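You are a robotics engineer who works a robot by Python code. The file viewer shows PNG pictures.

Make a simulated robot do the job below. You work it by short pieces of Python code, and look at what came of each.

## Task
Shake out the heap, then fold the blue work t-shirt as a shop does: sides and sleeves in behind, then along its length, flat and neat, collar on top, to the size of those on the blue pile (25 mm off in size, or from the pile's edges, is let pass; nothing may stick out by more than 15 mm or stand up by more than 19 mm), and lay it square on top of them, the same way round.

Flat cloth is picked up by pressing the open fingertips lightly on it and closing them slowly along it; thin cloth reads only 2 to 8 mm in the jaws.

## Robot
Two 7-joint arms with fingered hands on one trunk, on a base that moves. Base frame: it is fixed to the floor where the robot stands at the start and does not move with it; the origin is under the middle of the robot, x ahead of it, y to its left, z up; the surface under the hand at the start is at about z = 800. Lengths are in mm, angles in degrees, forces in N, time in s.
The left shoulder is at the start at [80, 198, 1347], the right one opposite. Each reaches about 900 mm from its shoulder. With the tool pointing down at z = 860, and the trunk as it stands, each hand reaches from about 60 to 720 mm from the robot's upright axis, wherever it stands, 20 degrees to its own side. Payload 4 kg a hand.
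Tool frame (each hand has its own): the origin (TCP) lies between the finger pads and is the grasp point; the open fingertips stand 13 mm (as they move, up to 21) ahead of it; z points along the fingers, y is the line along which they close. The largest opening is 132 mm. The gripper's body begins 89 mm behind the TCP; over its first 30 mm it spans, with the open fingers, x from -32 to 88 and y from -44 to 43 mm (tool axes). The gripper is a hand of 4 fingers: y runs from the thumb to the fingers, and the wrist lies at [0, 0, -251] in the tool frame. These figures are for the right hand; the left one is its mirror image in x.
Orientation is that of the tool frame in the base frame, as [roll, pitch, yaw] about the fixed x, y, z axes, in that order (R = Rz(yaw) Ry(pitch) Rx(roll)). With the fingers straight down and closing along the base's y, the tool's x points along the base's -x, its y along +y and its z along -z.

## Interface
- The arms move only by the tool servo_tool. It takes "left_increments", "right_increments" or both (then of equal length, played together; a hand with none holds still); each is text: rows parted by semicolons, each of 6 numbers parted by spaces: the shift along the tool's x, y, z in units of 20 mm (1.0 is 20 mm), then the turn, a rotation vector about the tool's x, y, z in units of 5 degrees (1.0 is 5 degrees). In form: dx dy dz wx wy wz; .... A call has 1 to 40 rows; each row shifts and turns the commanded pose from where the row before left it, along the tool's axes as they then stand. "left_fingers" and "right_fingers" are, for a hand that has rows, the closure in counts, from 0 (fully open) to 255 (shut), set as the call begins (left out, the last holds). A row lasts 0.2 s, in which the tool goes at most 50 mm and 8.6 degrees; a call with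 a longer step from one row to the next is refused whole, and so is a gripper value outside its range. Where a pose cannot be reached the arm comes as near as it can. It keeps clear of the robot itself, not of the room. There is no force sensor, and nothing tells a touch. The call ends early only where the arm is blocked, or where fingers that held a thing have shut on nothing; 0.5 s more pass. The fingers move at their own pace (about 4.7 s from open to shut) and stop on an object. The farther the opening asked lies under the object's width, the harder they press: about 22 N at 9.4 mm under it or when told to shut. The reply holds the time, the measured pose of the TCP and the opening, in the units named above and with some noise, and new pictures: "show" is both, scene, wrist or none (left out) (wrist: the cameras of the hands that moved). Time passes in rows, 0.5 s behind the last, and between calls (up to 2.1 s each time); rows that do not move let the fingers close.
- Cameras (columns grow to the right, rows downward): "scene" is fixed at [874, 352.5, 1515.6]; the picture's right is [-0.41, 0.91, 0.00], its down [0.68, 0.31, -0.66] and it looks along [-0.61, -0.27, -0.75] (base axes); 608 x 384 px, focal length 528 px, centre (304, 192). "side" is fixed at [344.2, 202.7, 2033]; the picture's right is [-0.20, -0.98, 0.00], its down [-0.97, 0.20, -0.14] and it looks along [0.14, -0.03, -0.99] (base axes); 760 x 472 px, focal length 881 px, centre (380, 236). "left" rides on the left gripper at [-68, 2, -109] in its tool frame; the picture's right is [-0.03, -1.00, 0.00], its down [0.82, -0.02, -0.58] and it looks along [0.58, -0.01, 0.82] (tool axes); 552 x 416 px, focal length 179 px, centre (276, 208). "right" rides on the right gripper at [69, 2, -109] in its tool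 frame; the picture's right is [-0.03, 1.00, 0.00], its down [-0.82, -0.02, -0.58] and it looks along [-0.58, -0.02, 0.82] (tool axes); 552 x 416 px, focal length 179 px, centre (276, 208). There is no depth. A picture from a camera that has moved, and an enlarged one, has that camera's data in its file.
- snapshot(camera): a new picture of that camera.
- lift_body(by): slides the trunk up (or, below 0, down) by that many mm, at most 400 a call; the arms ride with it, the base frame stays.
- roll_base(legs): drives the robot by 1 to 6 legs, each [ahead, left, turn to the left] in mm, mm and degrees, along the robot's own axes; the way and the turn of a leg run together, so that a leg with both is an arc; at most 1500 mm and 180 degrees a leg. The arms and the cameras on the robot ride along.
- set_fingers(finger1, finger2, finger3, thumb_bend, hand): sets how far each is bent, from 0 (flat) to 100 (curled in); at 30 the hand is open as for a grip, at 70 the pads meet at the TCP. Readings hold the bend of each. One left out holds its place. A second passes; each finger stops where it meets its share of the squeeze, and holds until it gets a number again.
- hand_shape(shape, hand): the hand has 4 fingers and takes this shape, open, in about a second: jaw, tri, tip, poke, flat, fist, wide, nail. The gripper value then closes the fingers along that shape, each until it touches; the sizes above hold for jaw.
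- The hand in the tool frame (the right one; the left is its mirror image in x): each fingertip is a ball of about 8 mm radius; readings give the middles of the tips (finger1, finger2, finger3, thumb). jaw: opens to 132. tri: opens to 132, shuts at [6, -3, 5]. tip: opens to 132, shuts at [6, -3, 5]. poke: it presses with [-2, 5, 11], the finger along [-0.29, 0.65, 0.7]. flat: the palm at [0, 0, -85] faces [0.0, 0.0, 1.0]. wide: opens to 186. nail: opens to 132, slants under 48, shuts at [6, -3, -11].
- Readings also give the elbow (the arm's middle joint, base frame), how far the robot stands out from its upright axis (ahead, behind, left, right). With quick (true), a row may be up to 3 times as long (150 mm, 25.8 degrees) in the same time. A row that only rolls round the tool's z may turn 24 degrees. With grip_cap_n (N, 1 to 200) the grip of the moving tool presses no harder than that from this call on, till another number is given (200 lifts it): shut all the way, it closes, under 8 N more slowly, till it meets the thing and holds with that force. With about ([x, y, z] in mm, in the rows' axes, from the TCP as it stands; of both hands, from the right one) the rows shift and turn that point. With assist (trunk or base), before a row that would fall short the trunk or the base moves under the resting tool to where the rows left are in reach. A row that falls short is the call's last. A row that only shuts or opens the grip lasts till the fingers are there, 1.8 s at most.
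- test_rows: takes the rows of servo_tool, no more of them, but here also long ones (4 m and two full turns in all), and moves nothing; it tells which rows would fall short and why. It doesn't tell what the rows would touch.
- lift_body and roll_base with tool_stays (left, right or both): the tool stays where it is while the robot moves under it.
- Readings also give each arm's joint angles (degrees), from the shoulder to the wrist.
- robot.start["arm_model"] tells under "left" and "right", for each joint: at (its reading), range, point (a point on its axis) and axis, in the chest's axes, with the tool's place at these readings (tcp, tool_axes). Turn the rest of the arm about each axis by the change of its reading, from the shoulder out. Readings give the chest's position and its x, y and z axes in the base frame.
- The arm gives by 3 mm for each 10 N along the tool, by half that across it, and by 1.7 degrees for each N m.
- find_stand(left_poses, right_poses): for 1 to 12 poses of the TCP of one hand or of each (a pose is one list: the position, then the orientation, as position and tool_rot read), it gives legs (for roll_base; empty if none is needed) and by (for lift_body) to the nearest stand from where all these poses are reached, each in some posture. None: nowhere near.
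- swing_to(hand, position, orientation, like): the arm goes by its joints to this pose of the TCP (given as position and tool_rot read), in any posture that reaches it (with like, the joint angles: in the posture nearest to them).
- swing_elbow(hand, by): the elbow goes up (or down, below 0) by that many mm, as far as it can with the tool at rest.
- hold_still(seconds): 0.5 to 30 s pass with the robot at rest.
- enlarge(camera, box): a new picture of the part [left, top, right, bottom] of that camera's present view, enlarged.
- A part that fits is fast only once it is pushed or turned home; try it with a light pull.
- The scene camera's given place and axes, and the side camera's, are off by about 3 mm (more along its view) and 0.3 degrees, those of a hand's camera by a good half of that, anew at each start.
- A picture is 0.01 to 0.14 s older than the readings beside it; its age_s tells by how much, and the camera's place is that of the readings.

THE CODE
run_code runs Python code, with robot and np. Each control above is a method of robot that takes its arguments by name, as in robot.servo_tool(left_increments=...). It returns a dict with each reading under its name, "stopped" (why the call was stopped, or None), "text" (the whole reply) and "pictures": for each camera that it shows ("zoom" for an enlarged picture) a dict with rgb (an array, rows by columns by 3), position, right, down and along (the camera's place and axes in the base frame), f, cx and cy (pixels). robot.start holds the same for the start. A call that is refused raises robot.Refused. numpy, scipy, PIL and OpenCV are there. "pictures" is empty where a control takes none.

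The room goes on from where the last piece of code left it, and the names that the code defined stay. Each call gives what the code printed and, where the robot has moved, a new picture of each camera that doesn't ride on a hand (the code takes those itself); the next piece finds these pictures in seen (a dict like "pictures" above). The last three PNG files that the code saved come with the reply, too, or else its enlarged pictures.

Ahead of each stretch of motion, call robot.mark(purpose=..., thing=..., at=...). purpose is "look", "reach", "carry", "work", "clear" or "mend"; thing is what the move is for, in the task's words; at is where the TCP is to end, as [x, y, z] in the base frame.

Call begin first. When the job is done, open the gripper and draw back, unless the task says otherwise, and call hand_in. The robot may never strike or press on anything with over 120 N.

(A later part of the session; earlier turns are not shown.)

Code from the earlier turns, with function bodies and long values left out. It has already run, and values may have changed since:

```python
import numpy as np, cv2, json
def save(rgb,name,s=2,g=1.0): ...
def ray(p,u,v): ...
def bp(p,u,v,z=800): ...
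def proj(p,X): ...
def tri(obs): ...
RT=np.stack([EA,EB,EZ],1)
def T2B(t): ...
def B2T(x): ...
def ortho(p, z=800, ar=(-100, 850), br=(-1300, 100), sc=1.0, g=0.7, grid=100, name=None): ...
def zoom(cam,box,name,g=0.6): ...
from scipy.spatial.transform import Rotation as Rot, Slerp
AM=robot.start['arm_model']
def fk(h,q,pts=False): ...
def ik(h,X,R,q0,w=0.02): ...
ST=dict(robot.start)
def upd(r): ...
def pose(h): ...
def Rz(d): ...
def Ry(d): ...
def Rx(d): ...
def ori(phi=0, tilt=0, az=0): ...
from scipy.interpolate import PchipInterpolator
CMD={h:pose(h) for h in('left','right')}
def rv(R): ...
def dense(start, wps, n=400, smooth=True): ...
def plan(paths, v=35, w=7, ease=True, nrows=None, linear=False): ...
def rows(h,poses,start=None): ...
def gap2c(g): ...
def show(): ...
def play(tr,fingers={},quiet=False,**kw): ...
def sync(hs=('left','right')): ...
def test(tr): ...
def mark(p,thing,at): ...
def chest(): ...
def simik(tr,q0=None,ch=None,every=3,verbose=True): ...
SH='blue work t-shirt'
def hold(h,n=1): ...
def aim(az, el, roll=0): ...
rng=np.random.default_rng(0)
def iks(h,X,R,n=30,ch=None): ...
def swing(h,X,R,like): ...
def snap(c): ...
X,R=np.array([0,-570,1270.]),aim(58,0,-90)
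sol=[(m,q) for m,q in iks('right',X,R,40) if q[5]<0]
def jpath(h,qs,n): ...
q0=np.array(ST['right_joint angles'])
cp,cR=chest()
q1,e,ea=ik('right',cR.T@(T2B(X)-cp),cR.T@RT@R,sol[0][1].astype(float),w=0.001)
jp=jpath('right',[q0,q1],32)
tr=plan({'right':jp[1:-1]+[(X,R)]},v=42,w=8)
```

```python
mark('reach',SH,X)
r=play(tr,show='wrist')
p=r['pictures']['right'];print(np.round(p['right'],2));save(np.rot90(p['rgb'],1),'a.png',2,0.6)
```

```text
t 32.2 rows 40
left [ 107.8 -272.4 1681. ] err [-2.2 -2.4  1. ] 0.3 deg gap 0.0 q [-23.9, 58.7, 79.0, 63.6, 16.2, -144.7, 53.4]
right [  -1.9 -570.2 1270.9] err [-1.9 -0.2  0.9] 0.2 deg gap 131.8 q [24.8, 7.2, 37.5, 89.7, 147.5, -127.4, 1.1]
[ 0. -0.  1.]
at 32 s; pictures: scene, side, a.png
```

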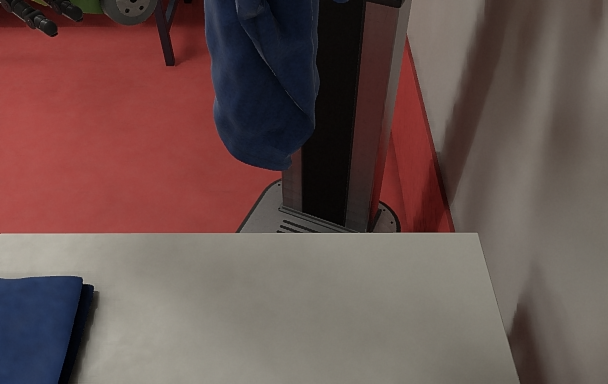

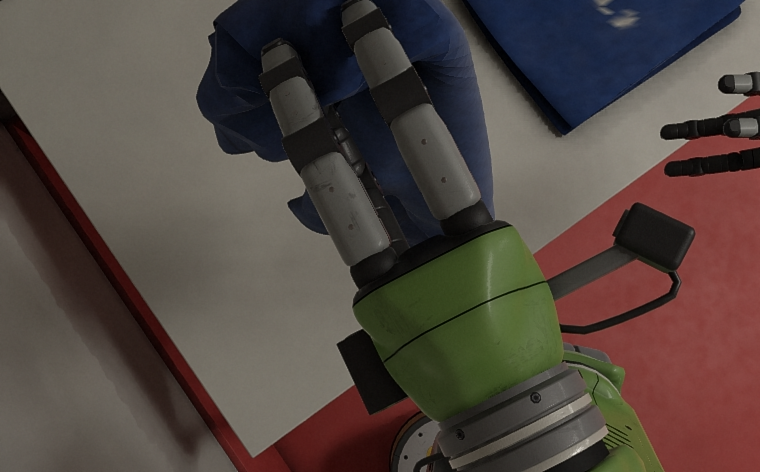

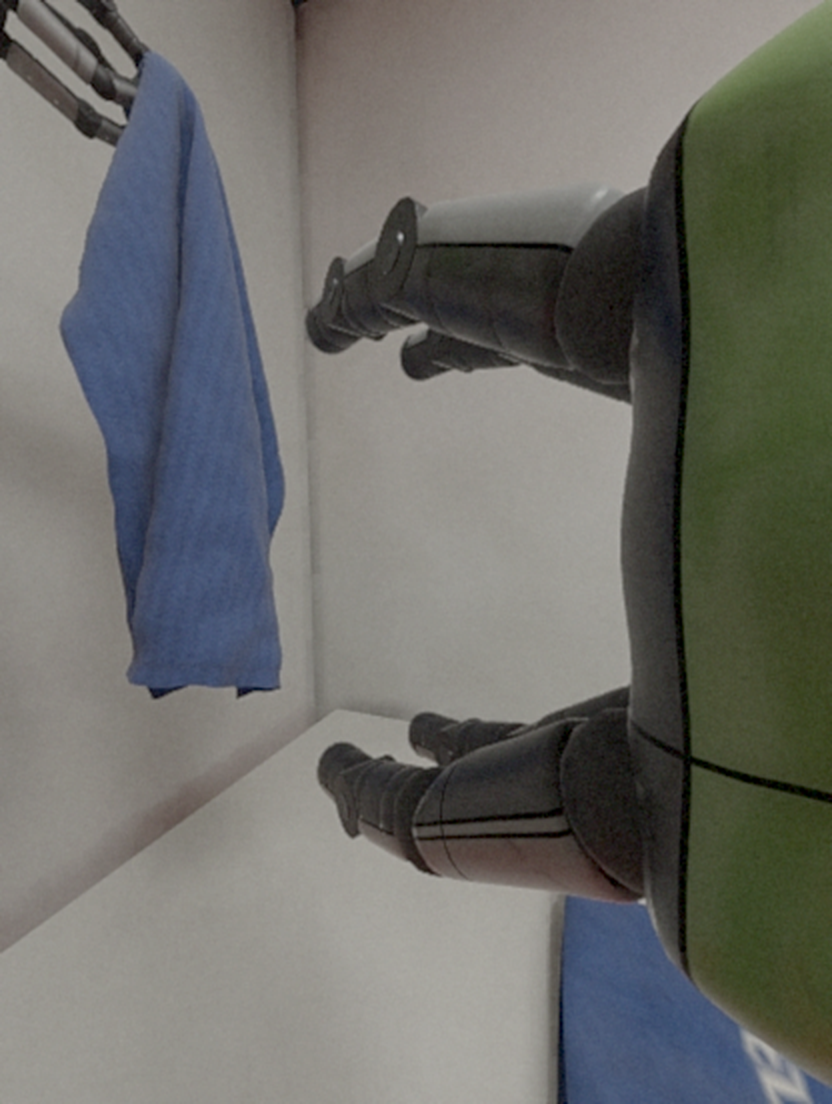

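```python
def zoomr(cam,box,name,k=0,g=0.6,s=1.6):
    p=robot.enlarge(camera=cam,box=box)['pictures']['zoom'];save(np.rot90(p['rgb'],k),name,s,g);return p
pr=p
za=zoomr('right',[340,10,552,170],'a.png',1,s=2)
zb=zoomr('right',[190,10,402,170],'b.png',1,s=2)
zc=zoomr('side',[180,0,520,250],'c.png',0,g=0.5)
```

```text
at 32 s; pictures: a.png, b.png, c.png
```

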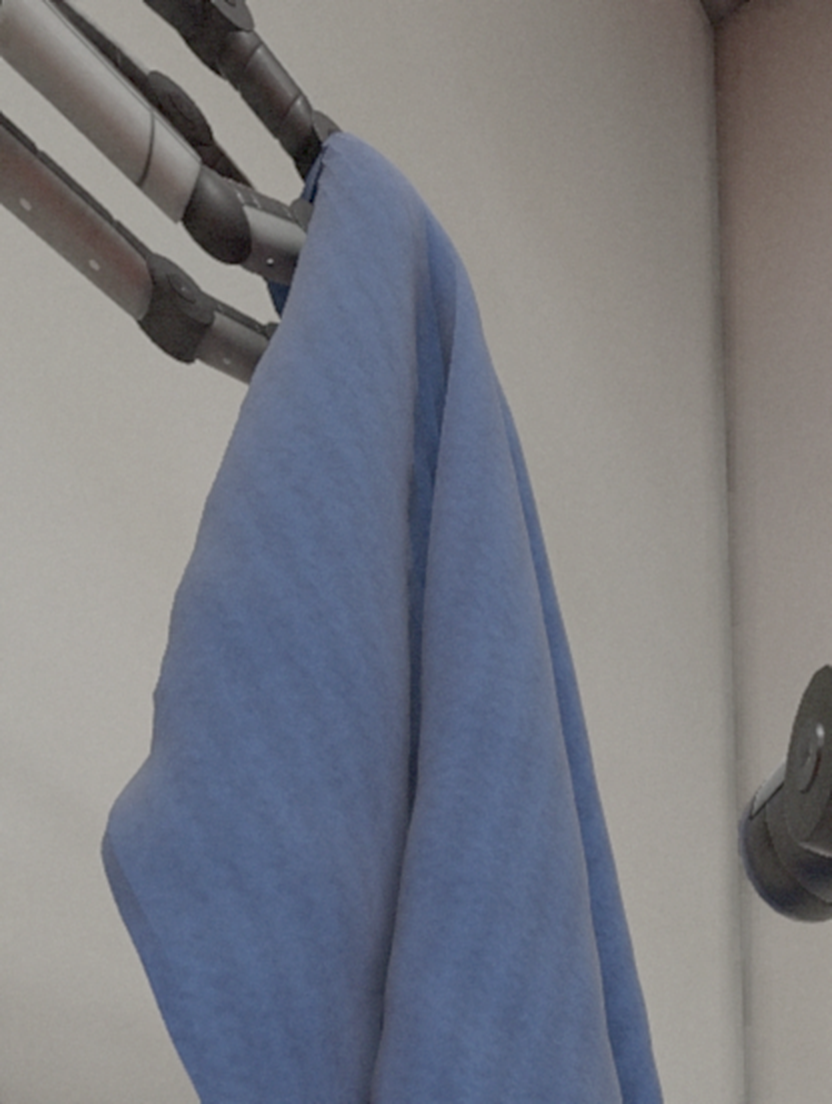

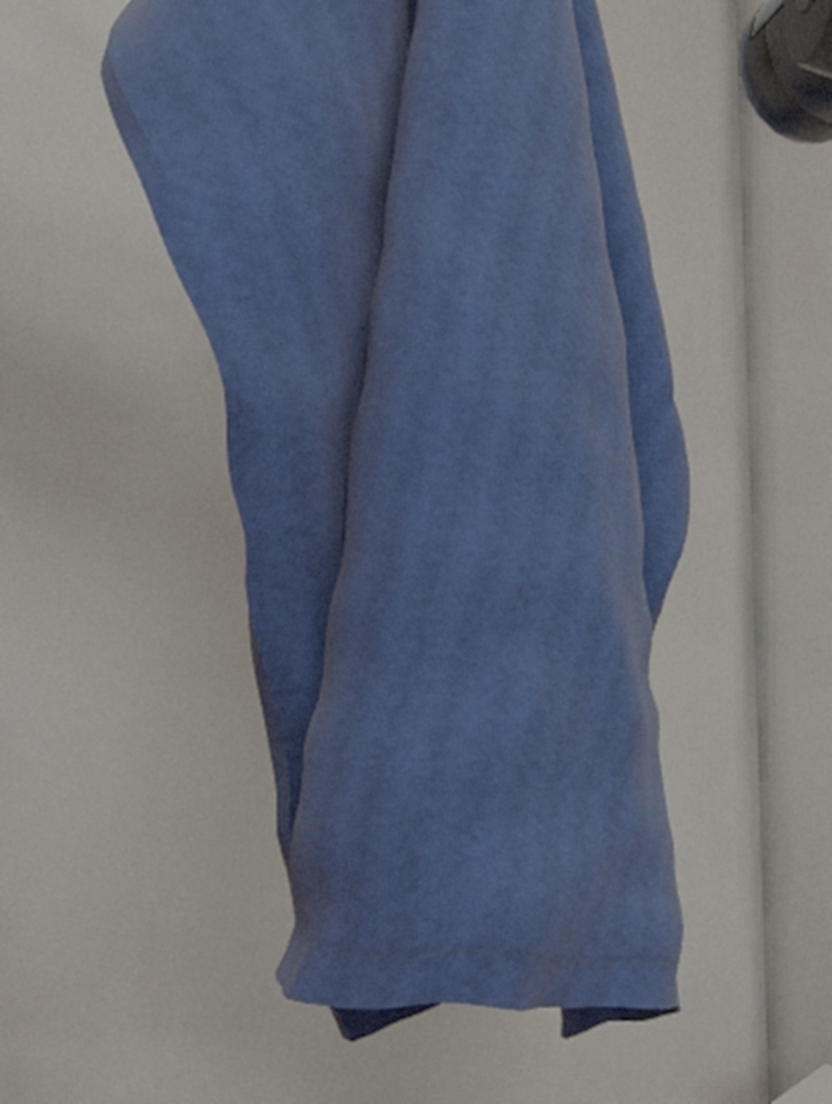

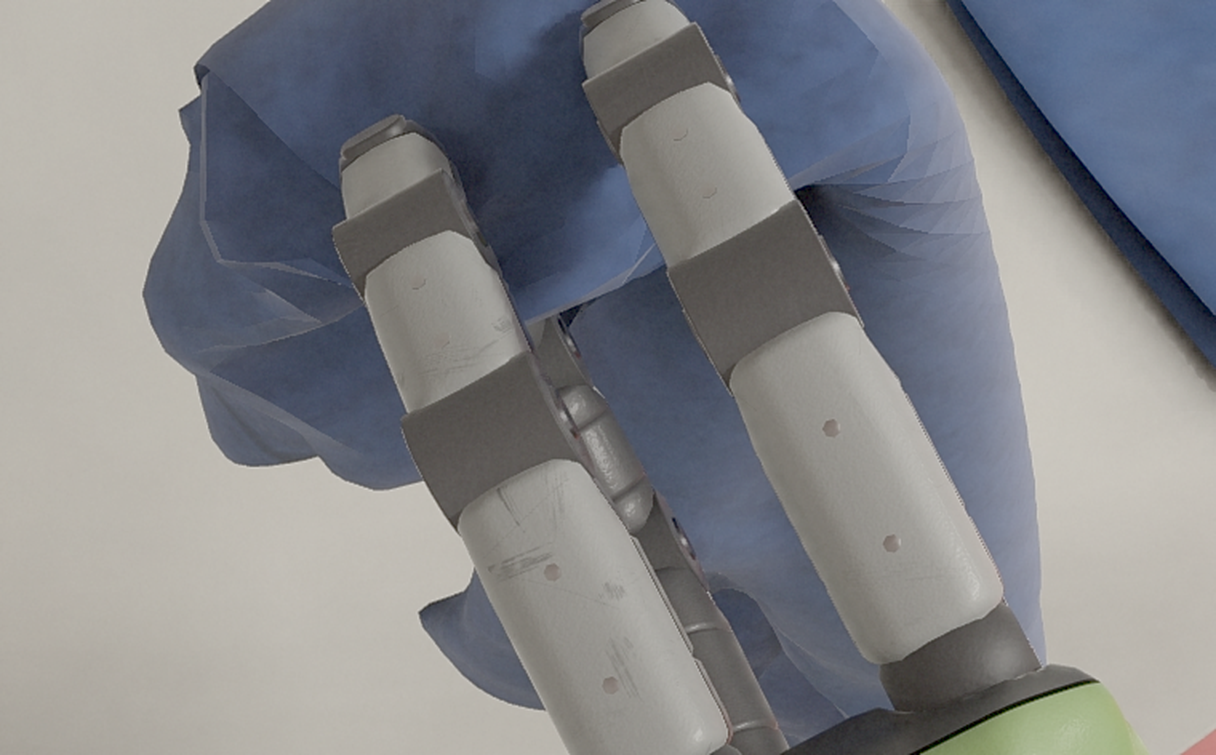

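```python
zd=zoomr('left',[230,70,552,310],'a.png',-1,s=2)
ze=zoomr('scene',[170,0,390,140],'b.png',0,g=0.5,s=2)
zf=zoomr('side',[450,0,760,190],'c.png',0,g=0.6)
```

```text
at 32 s; pictures: a.png, b.png, c.png
```

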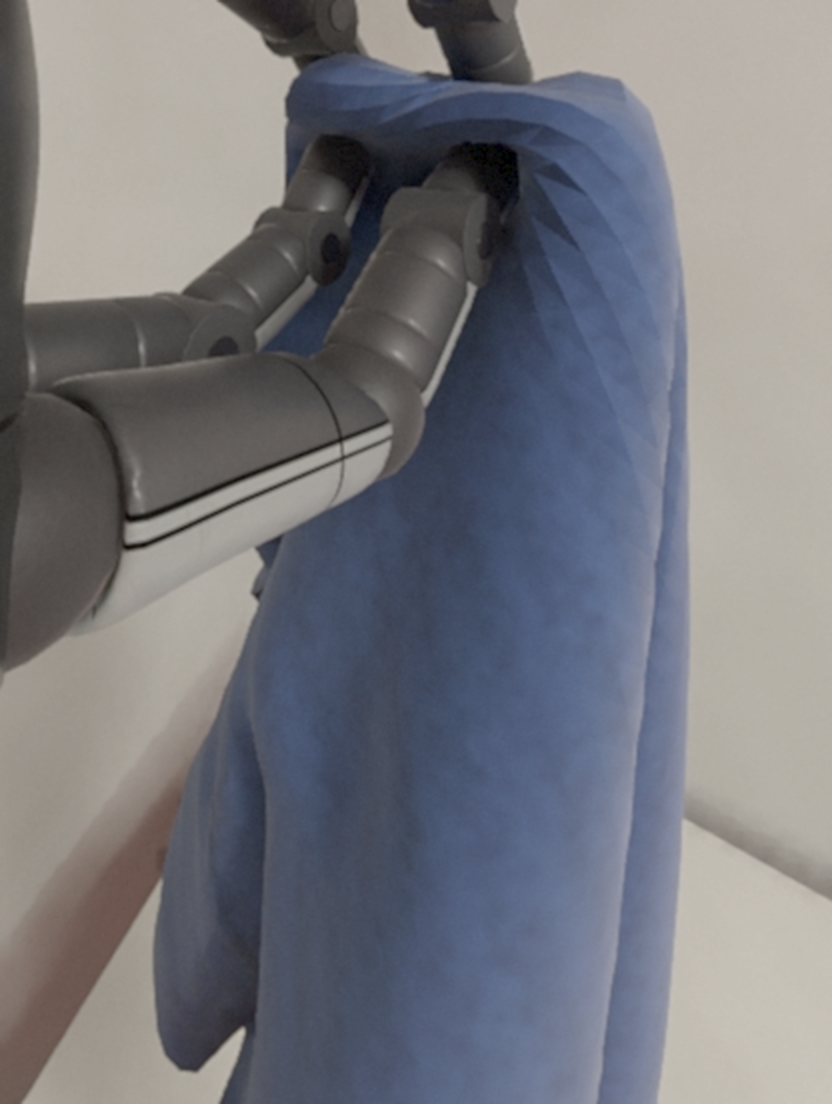

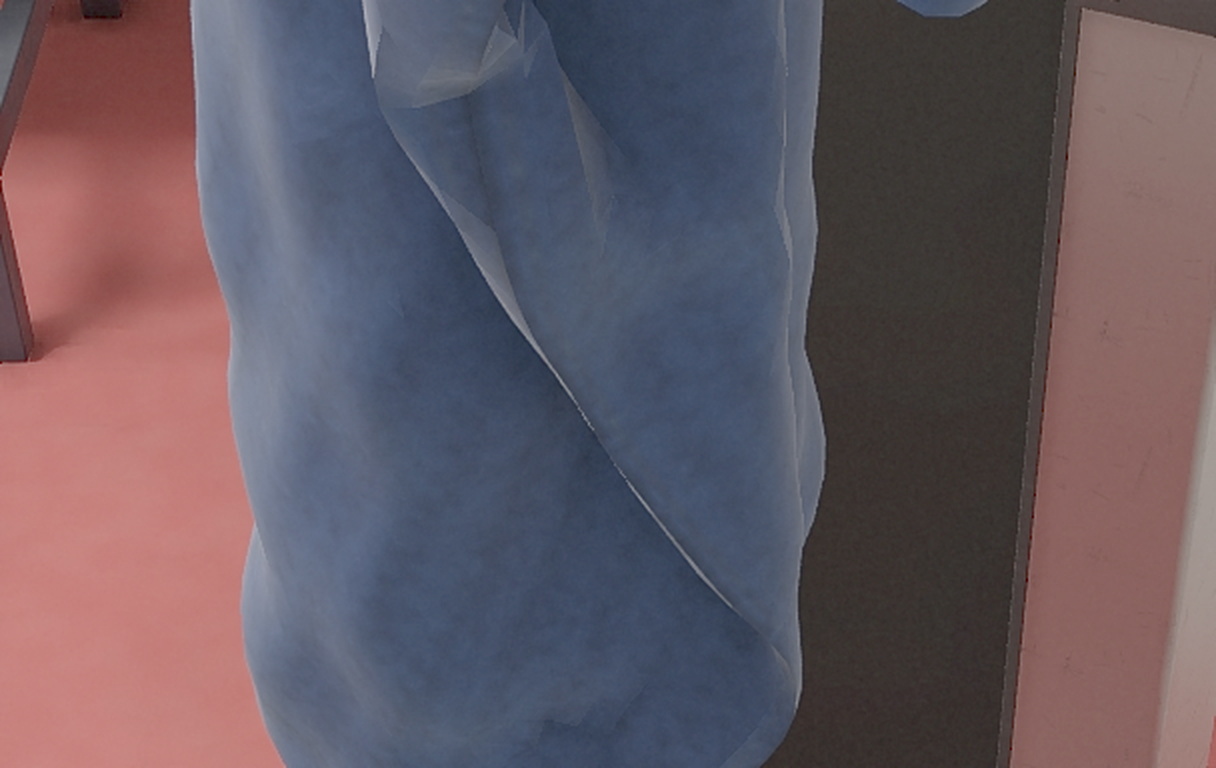

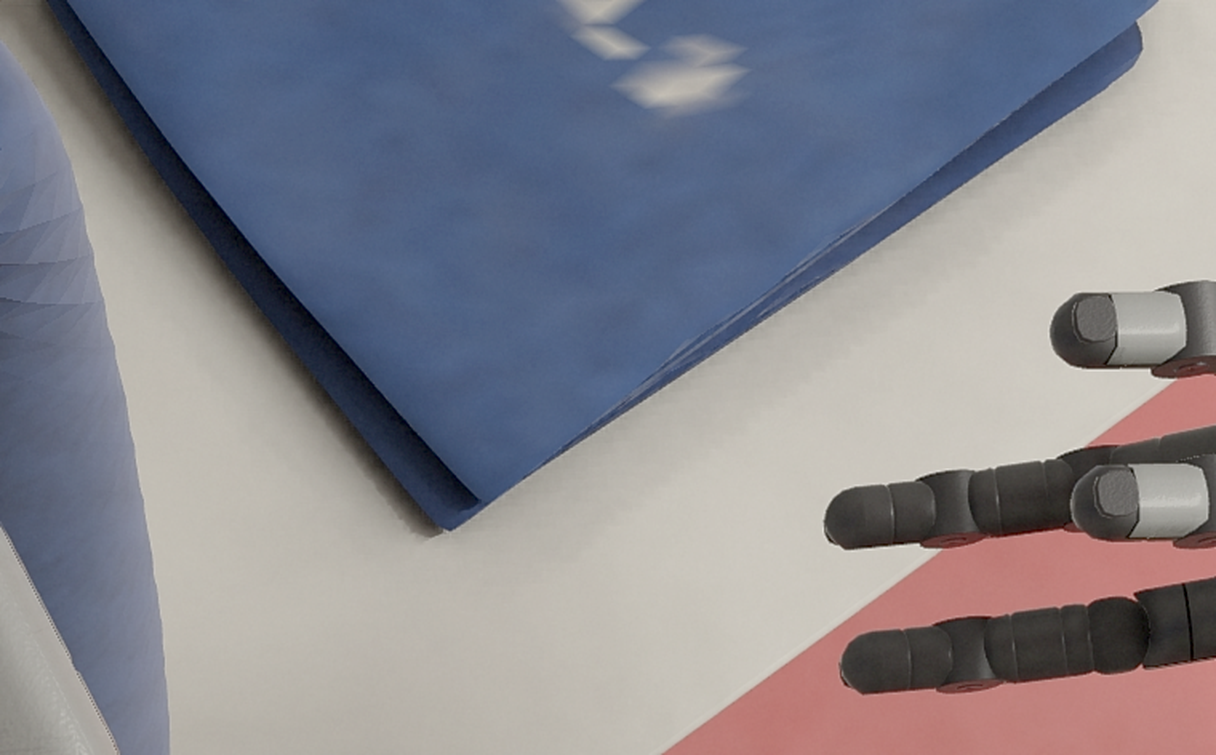

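```python
def unrot(p,x,y,k,s):
    H,W=p['rgb'].shape[:2];x/=s;y/=s
    if k==0: return x,y
    if k==1: return W-y,x
    if k==-1: return y,H-x
def O(p,x,y,k=0,s=1.6): return (p,)+unrot(p,x,y,k,s)
def TT(*obs):
    X,e=tri(list(obs));return B2T(X),e
def ata(o,a=None,b=None,z=None):
    p,u,v=o;O_,d=ray(p,u,v);O_=B2T(O_);d=d@RT
    i,val=(0,a) if a is not None else (1,b) if b is not None else (2,z)
    return O_+d*(val-O_[i])/d[i]
psc=snap('scene')
print('bump/side',TT(O(za,102,855,1,2),O(zc,420,610)))
print('bump/left',TT(O(za,102,855,1,2),O(zd,190,1068,-1,2)))
print('left/scene',TT(O(zd,190,1068,-1,2),O(ze,940,15,0,2)))
for a in (0,50,100,150): print(a,'bump',ata(O(za,102,855,1,2),a=a),'hem',ata(O(zb,480,1005,1,2),a=a),ata((psc,270,169),a=a))
print('hem corner',TT(O(zb,565,1037,1,2),(psc,290,168)),TT(O(zb,350,1040,1,2),(psc,290,168)))
print('far sleeve',[ata(O(ze,420,100,0,2),a=a) for a in (130,170,210)])
```

```text
bump/side (array([  88.8, -214.6, 1486.7]), [[-6.4, 53.0], [11.6, 86.1]])
bump/left (array([  60.5, -255.2, 1462.6]), [[-4.4, 38.5], [42.4, 40.6]])
left/scene (array([ 136.9, -245.6, 1298.2]), [[24.2, -21.7], [70.5, -16.0]])
0 bump [   0.  -351.5 1407.5] hem [   0.  -466.7 1209. ] [   0.  -347.3  953.9]
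50 bump [  50.  -234.1 1465. ] hem [  50.  -398.6 1181.9] [  50.  -342.5 1005.5]
100 bump [ 100.  -116.8 1522.6] hem [ 100.  -330.4 1154.8] [ 100.  -337.8 1057.2]
150 bump [ 150.     0.5 1580.1] hem [ 150.  -262.2 1127.7] [ 150.  -333.1 1108.8]
hem corner (array([ 154.4, -309.3, 1118. ]), [[-1.4, 3.6], [2.0, -2.0]]) (array([ 115.2, -291.7, 1116.9]), [[-19.3, 49.4], [18.6, -26.7]])
far sleeve [array([ 130. , -346.9, 1274.8]), array([ 170. , -342. , 1298.1]), array([ 210. , -337.1, 1321.3])]
at 32 s; pictures: none, as the robot has not moved
```

```python
X=np.array([130,-270,1520.]);R=Rz(-70)@CMD['left'][1]
tr=plan({'left':[(X,R)]},w=6)
r=test(tr)
if 'short' not in r['text']:
    mark('carry',SH,X)
    tr['left']+=[tr['left'][-1]]*4
    r=play(tr)
    za=zoomr('right',[150,0,500,220],'a.png',1,s=2)
    zb=zoomr('scene',[130,0,470,280],'b.png',0,g=0.5,s=2)
    zc=zoomr('side',[150,0,600,280],'c.png',0,g=0.5)
```

```text
every row is in reach
left fingertips at the last pose, as now bent (base frame): [[476.0, 190.0, 1538.0], [505.0, 210.0, 1530.0], [500.0, 213.0, 1513.0], [471.0, 192.0, 1520.0]]
t 36.0 rows 18
left [ 129.  -270.7 1521.1] err [-1.  -0.7  1.1] 0.5 deg gap 0.0 q [39.6, 28.8, 67.9, 72.4, 133.8, -117.7, 38.2]
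right [  -1.1 -568.9 1270.9] err [-1.1  1.1  0.9] 0.2 deg gap 131.8 q [24.8, 5.0, 42.0, 86.6, 147.5, -127.8, 0.5]
at 38 s; pictures: scene, side, a.png, b.png, c.png
```

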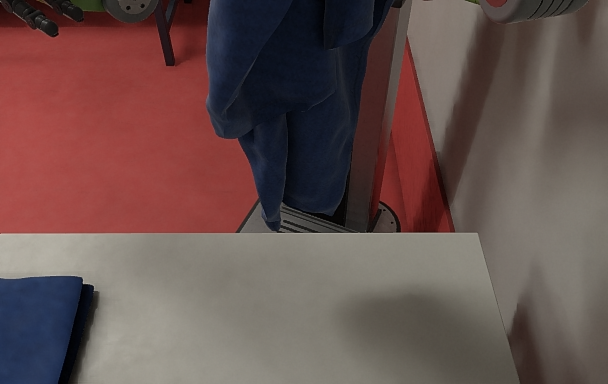

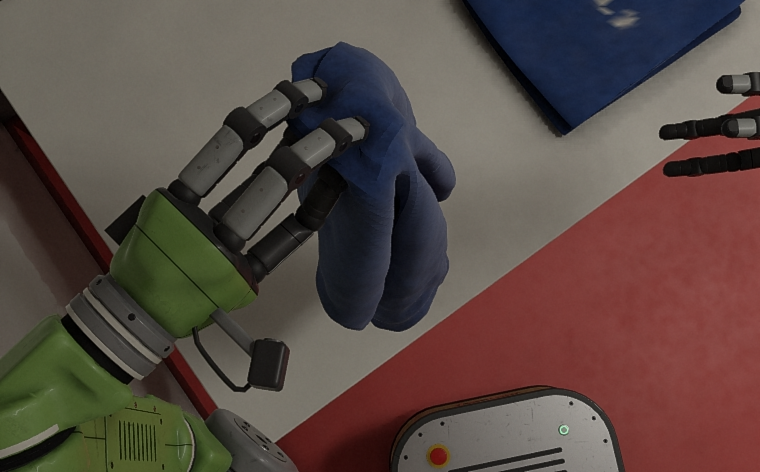

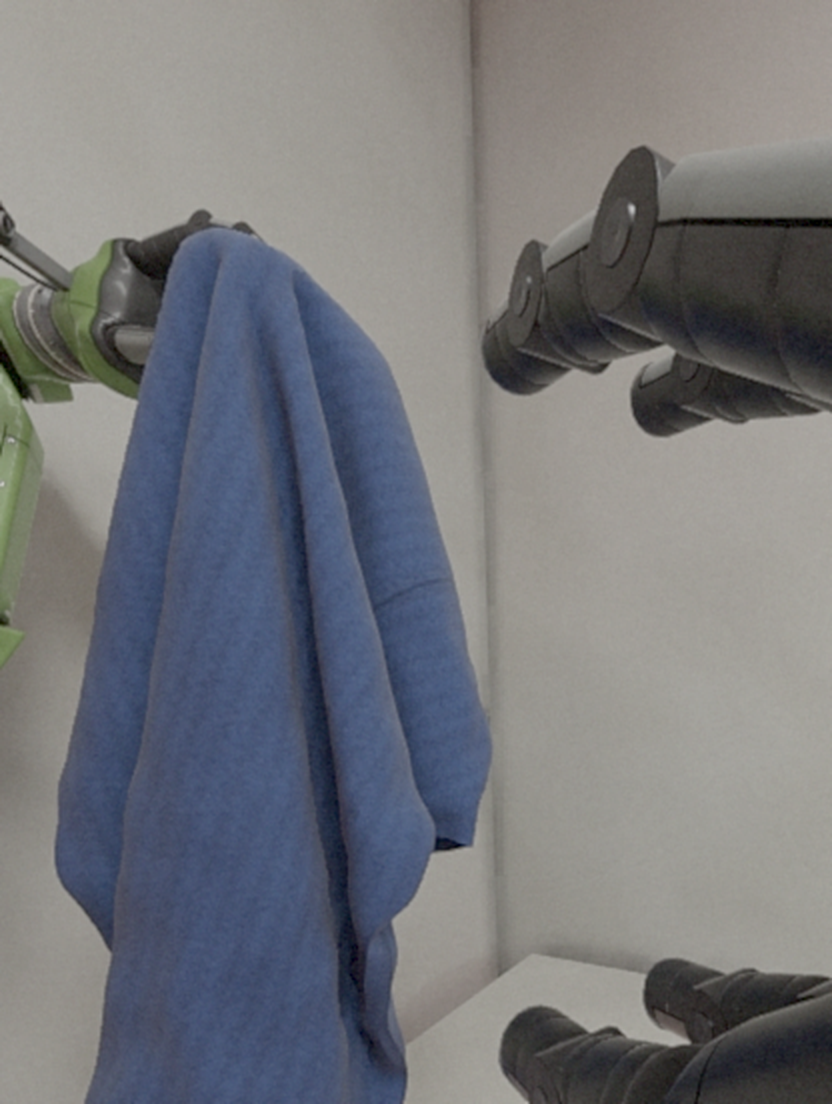

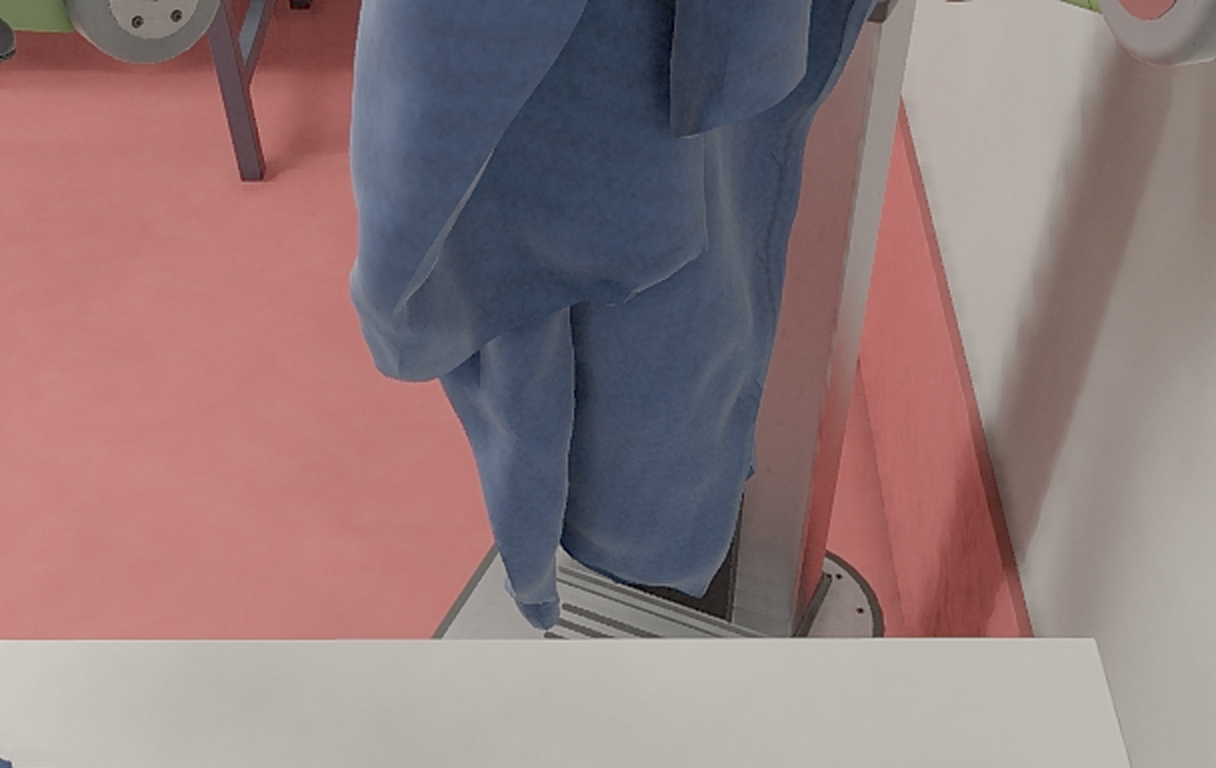

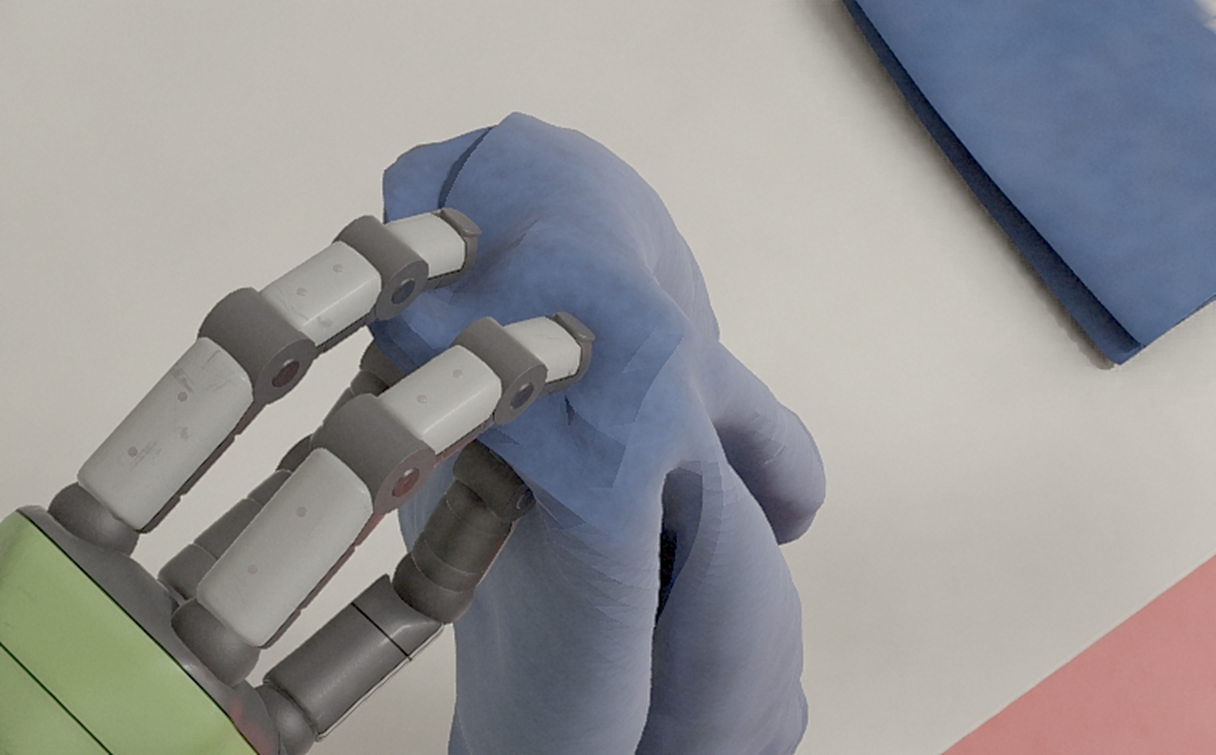

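```python
zA=zoomr('right',[300,50,440,155],'a.png',1,s=2,g=0.7)
zB=zoomr('right',[215,65,335,155],'b.png',1,s=2,g=0.7)
zC=zoomr('left',[200,40,552,330],'c.png',-1,s=2,g=0.7)
```

```text
at 38 s; pictures: a.png, b.png, c.png
```

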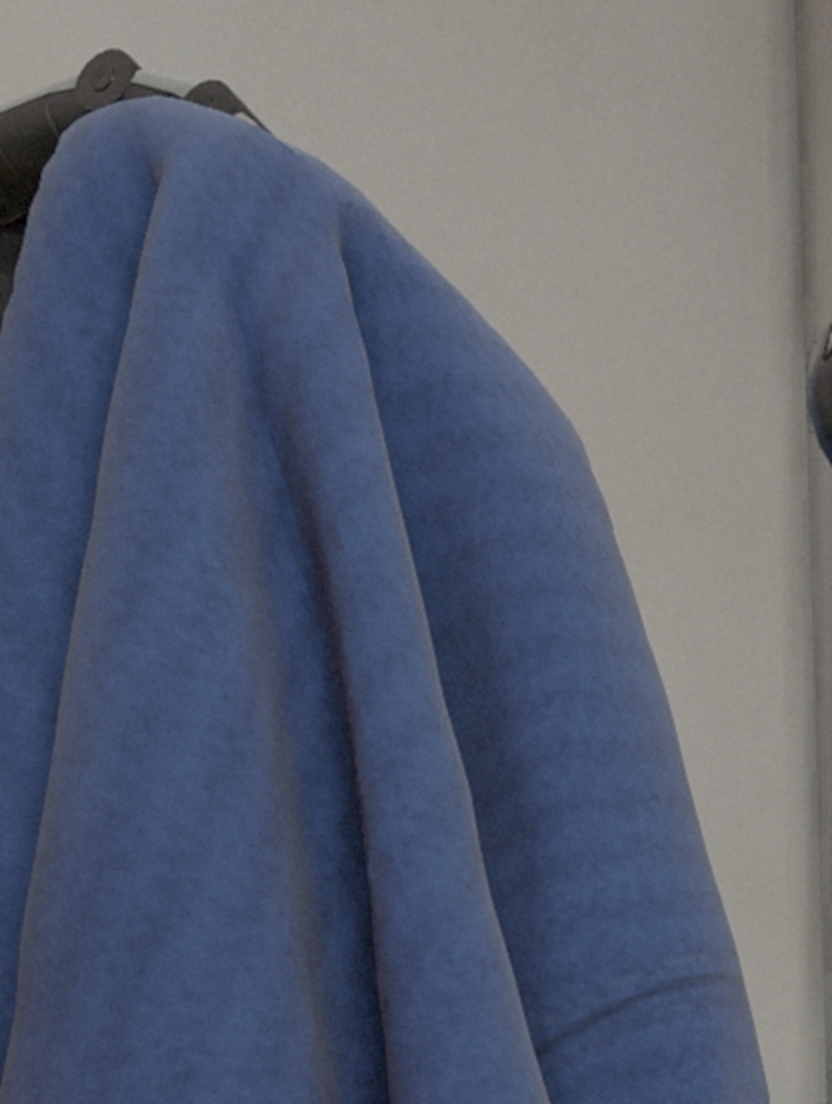

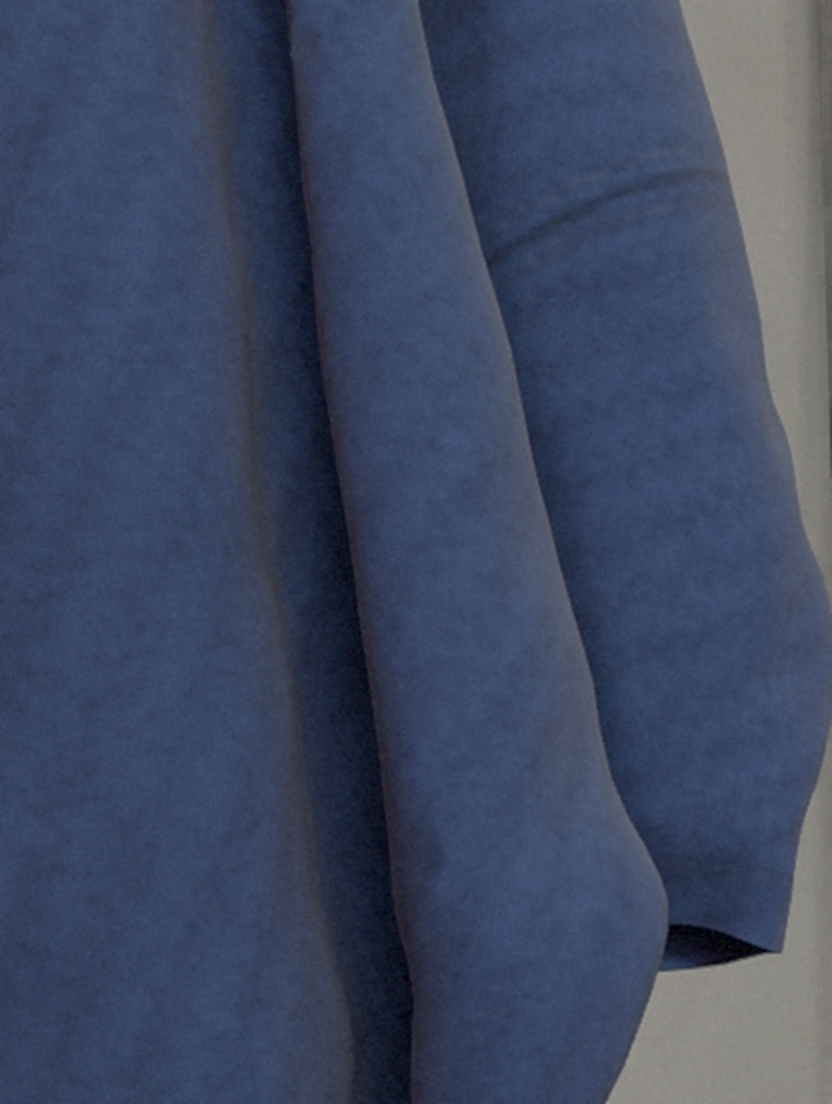

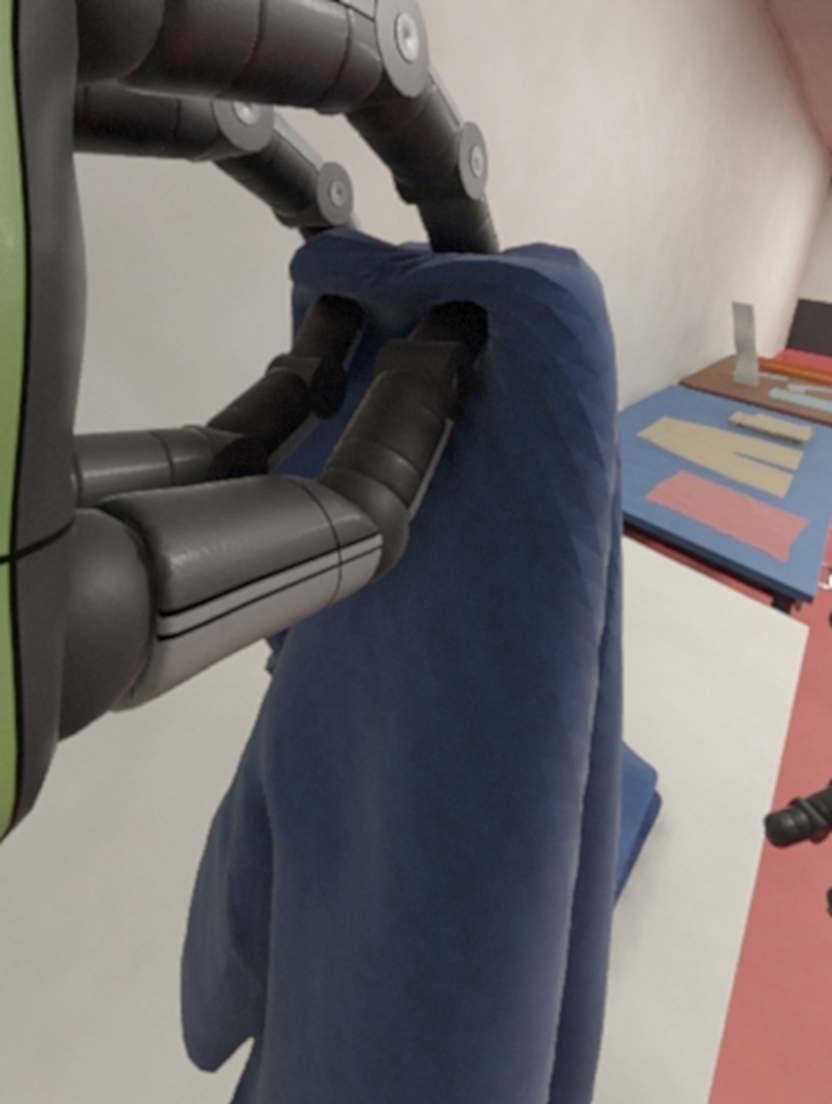

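```python
X=np.array([150,-270,1395.]);R=ori(-160,60,-60)
tr=plan({'left':[(X,R)]},w=5,v=25)
r=test(tr)
if 'short' not in r['text']:
    mark('carry',SH,X)
    tr['left']+=[tr['left'][-1]]*3
    r=play(tr)
    za=zoomr('right',[100,0,450,220],'a.png',1,s=2)
    zb=zoomr('scene',[130,0,470,280],'b.png',0,g=0.5,s=2)
    zc=zoomr('side',[150,0,600,280],'c.png',0,g=0.5)
```

```text
every row is in reach
left fingertips at the last pose, as now bent (base frame): [[499.0, 191.0, 1403.0], [524.0, 218.0, 1406.0], [516.0, 227.0, 1393.0], [492.0, 200.0, 1387.0]]
t 40.7 rows 12
left [ 148.1 -270.9 1396.1] err [-1.9 -0.9  1.1] 0.2 deg gap 0.0 q [30.7, 12.8, 81.0, 78.0, 130.9, -157.6, 50.0]
right [  -1.3 -569.3 1270.9] err [-1.3  0.7  0.9] 0.2 deg gap 131.8 q [24.8, 5.6, 41.0, 87.3, 147.5, -127.7, 0.7]
at 41 s; pictures: scene, side, a.png, b.png, c.png
```

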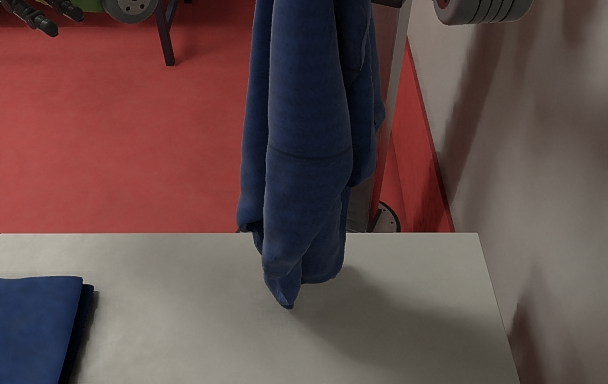

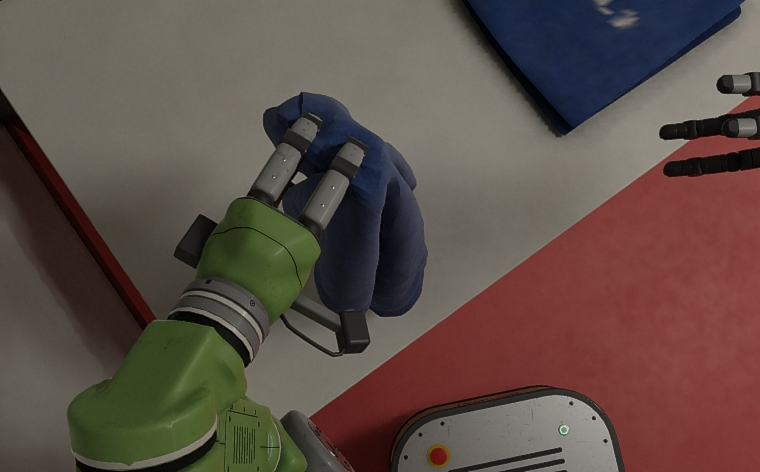

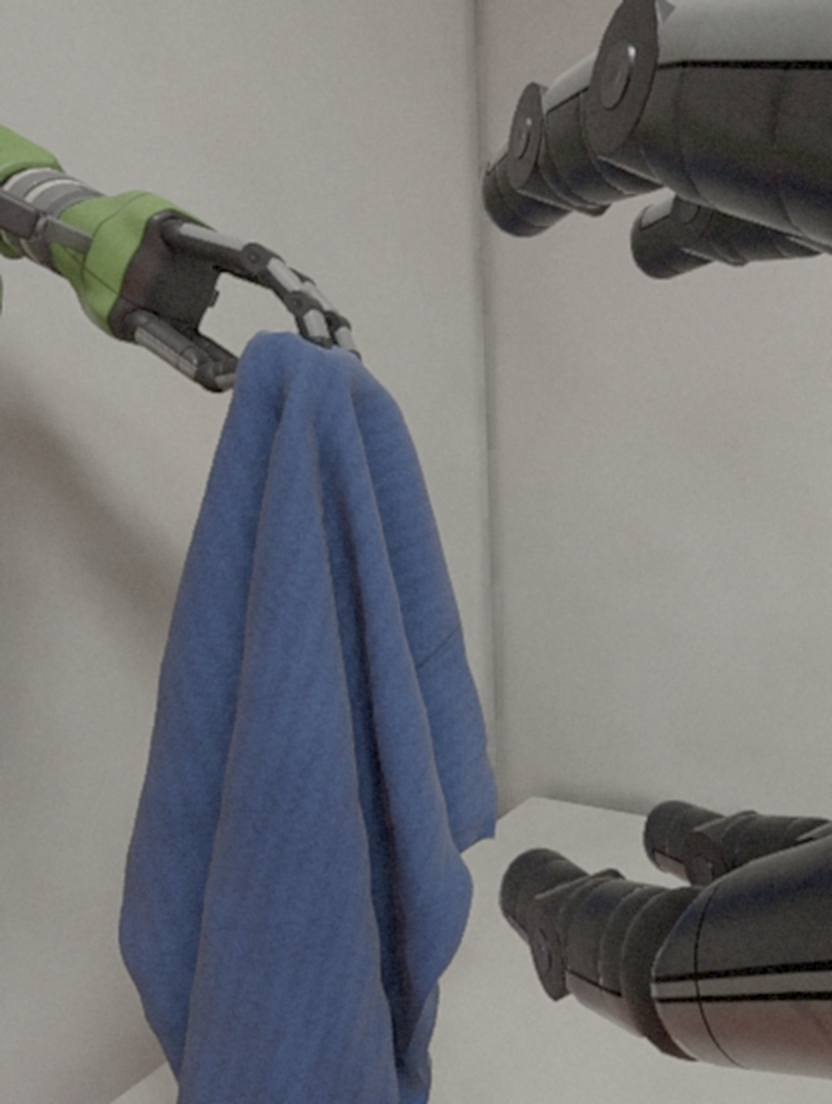

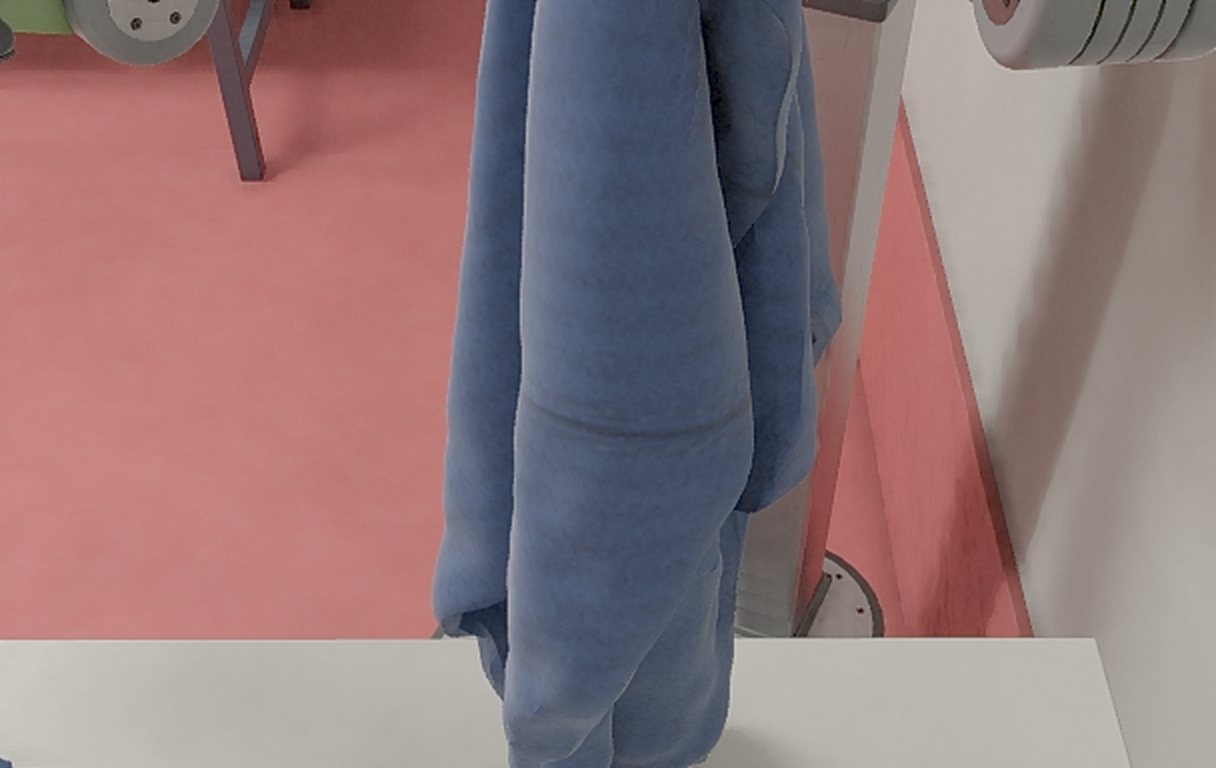

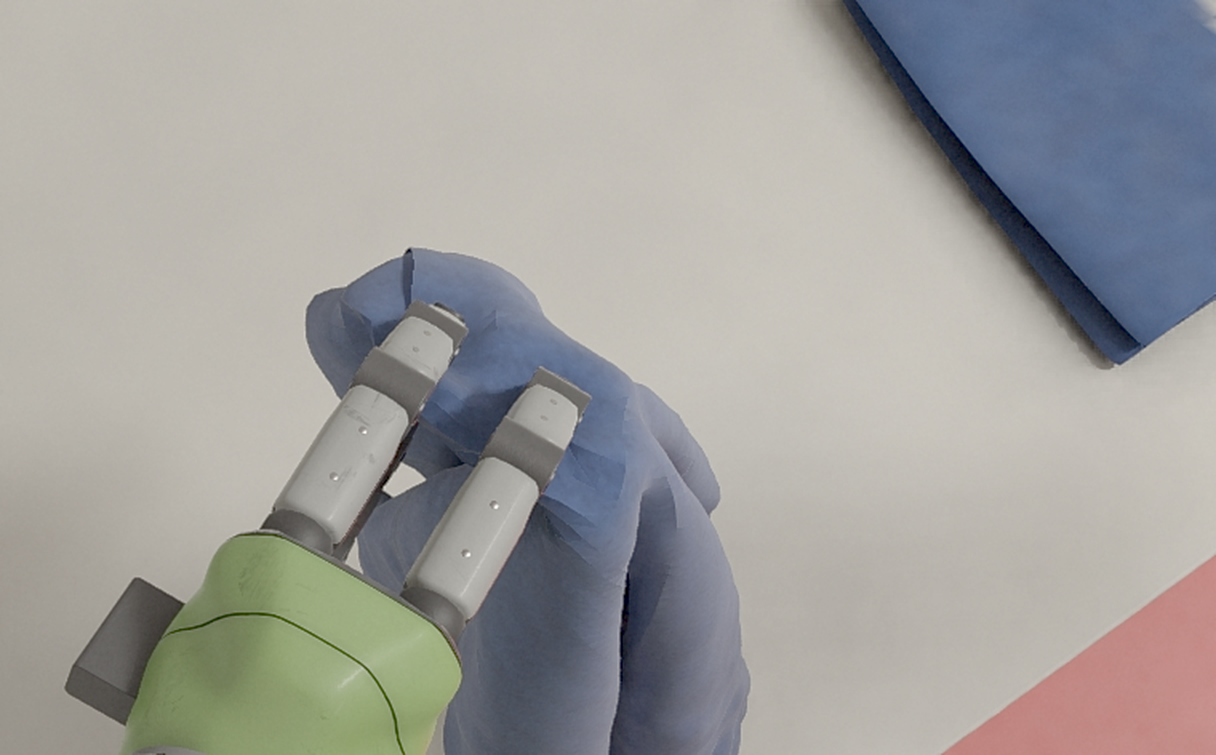

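```python
zA=zoomr('scene',[250,0,410,100],'a.png',0,s=2,g=0.55)
zB=zoomr('scene',[220,100,400,214],'b.png',0,s=2,g=0.55)
zC=zoomr('scene',[215,195,405,315],'c.png',0,s=2,g=0.55)
```

```text
at 41 s; pictures: a.png, b.png, c.png
```

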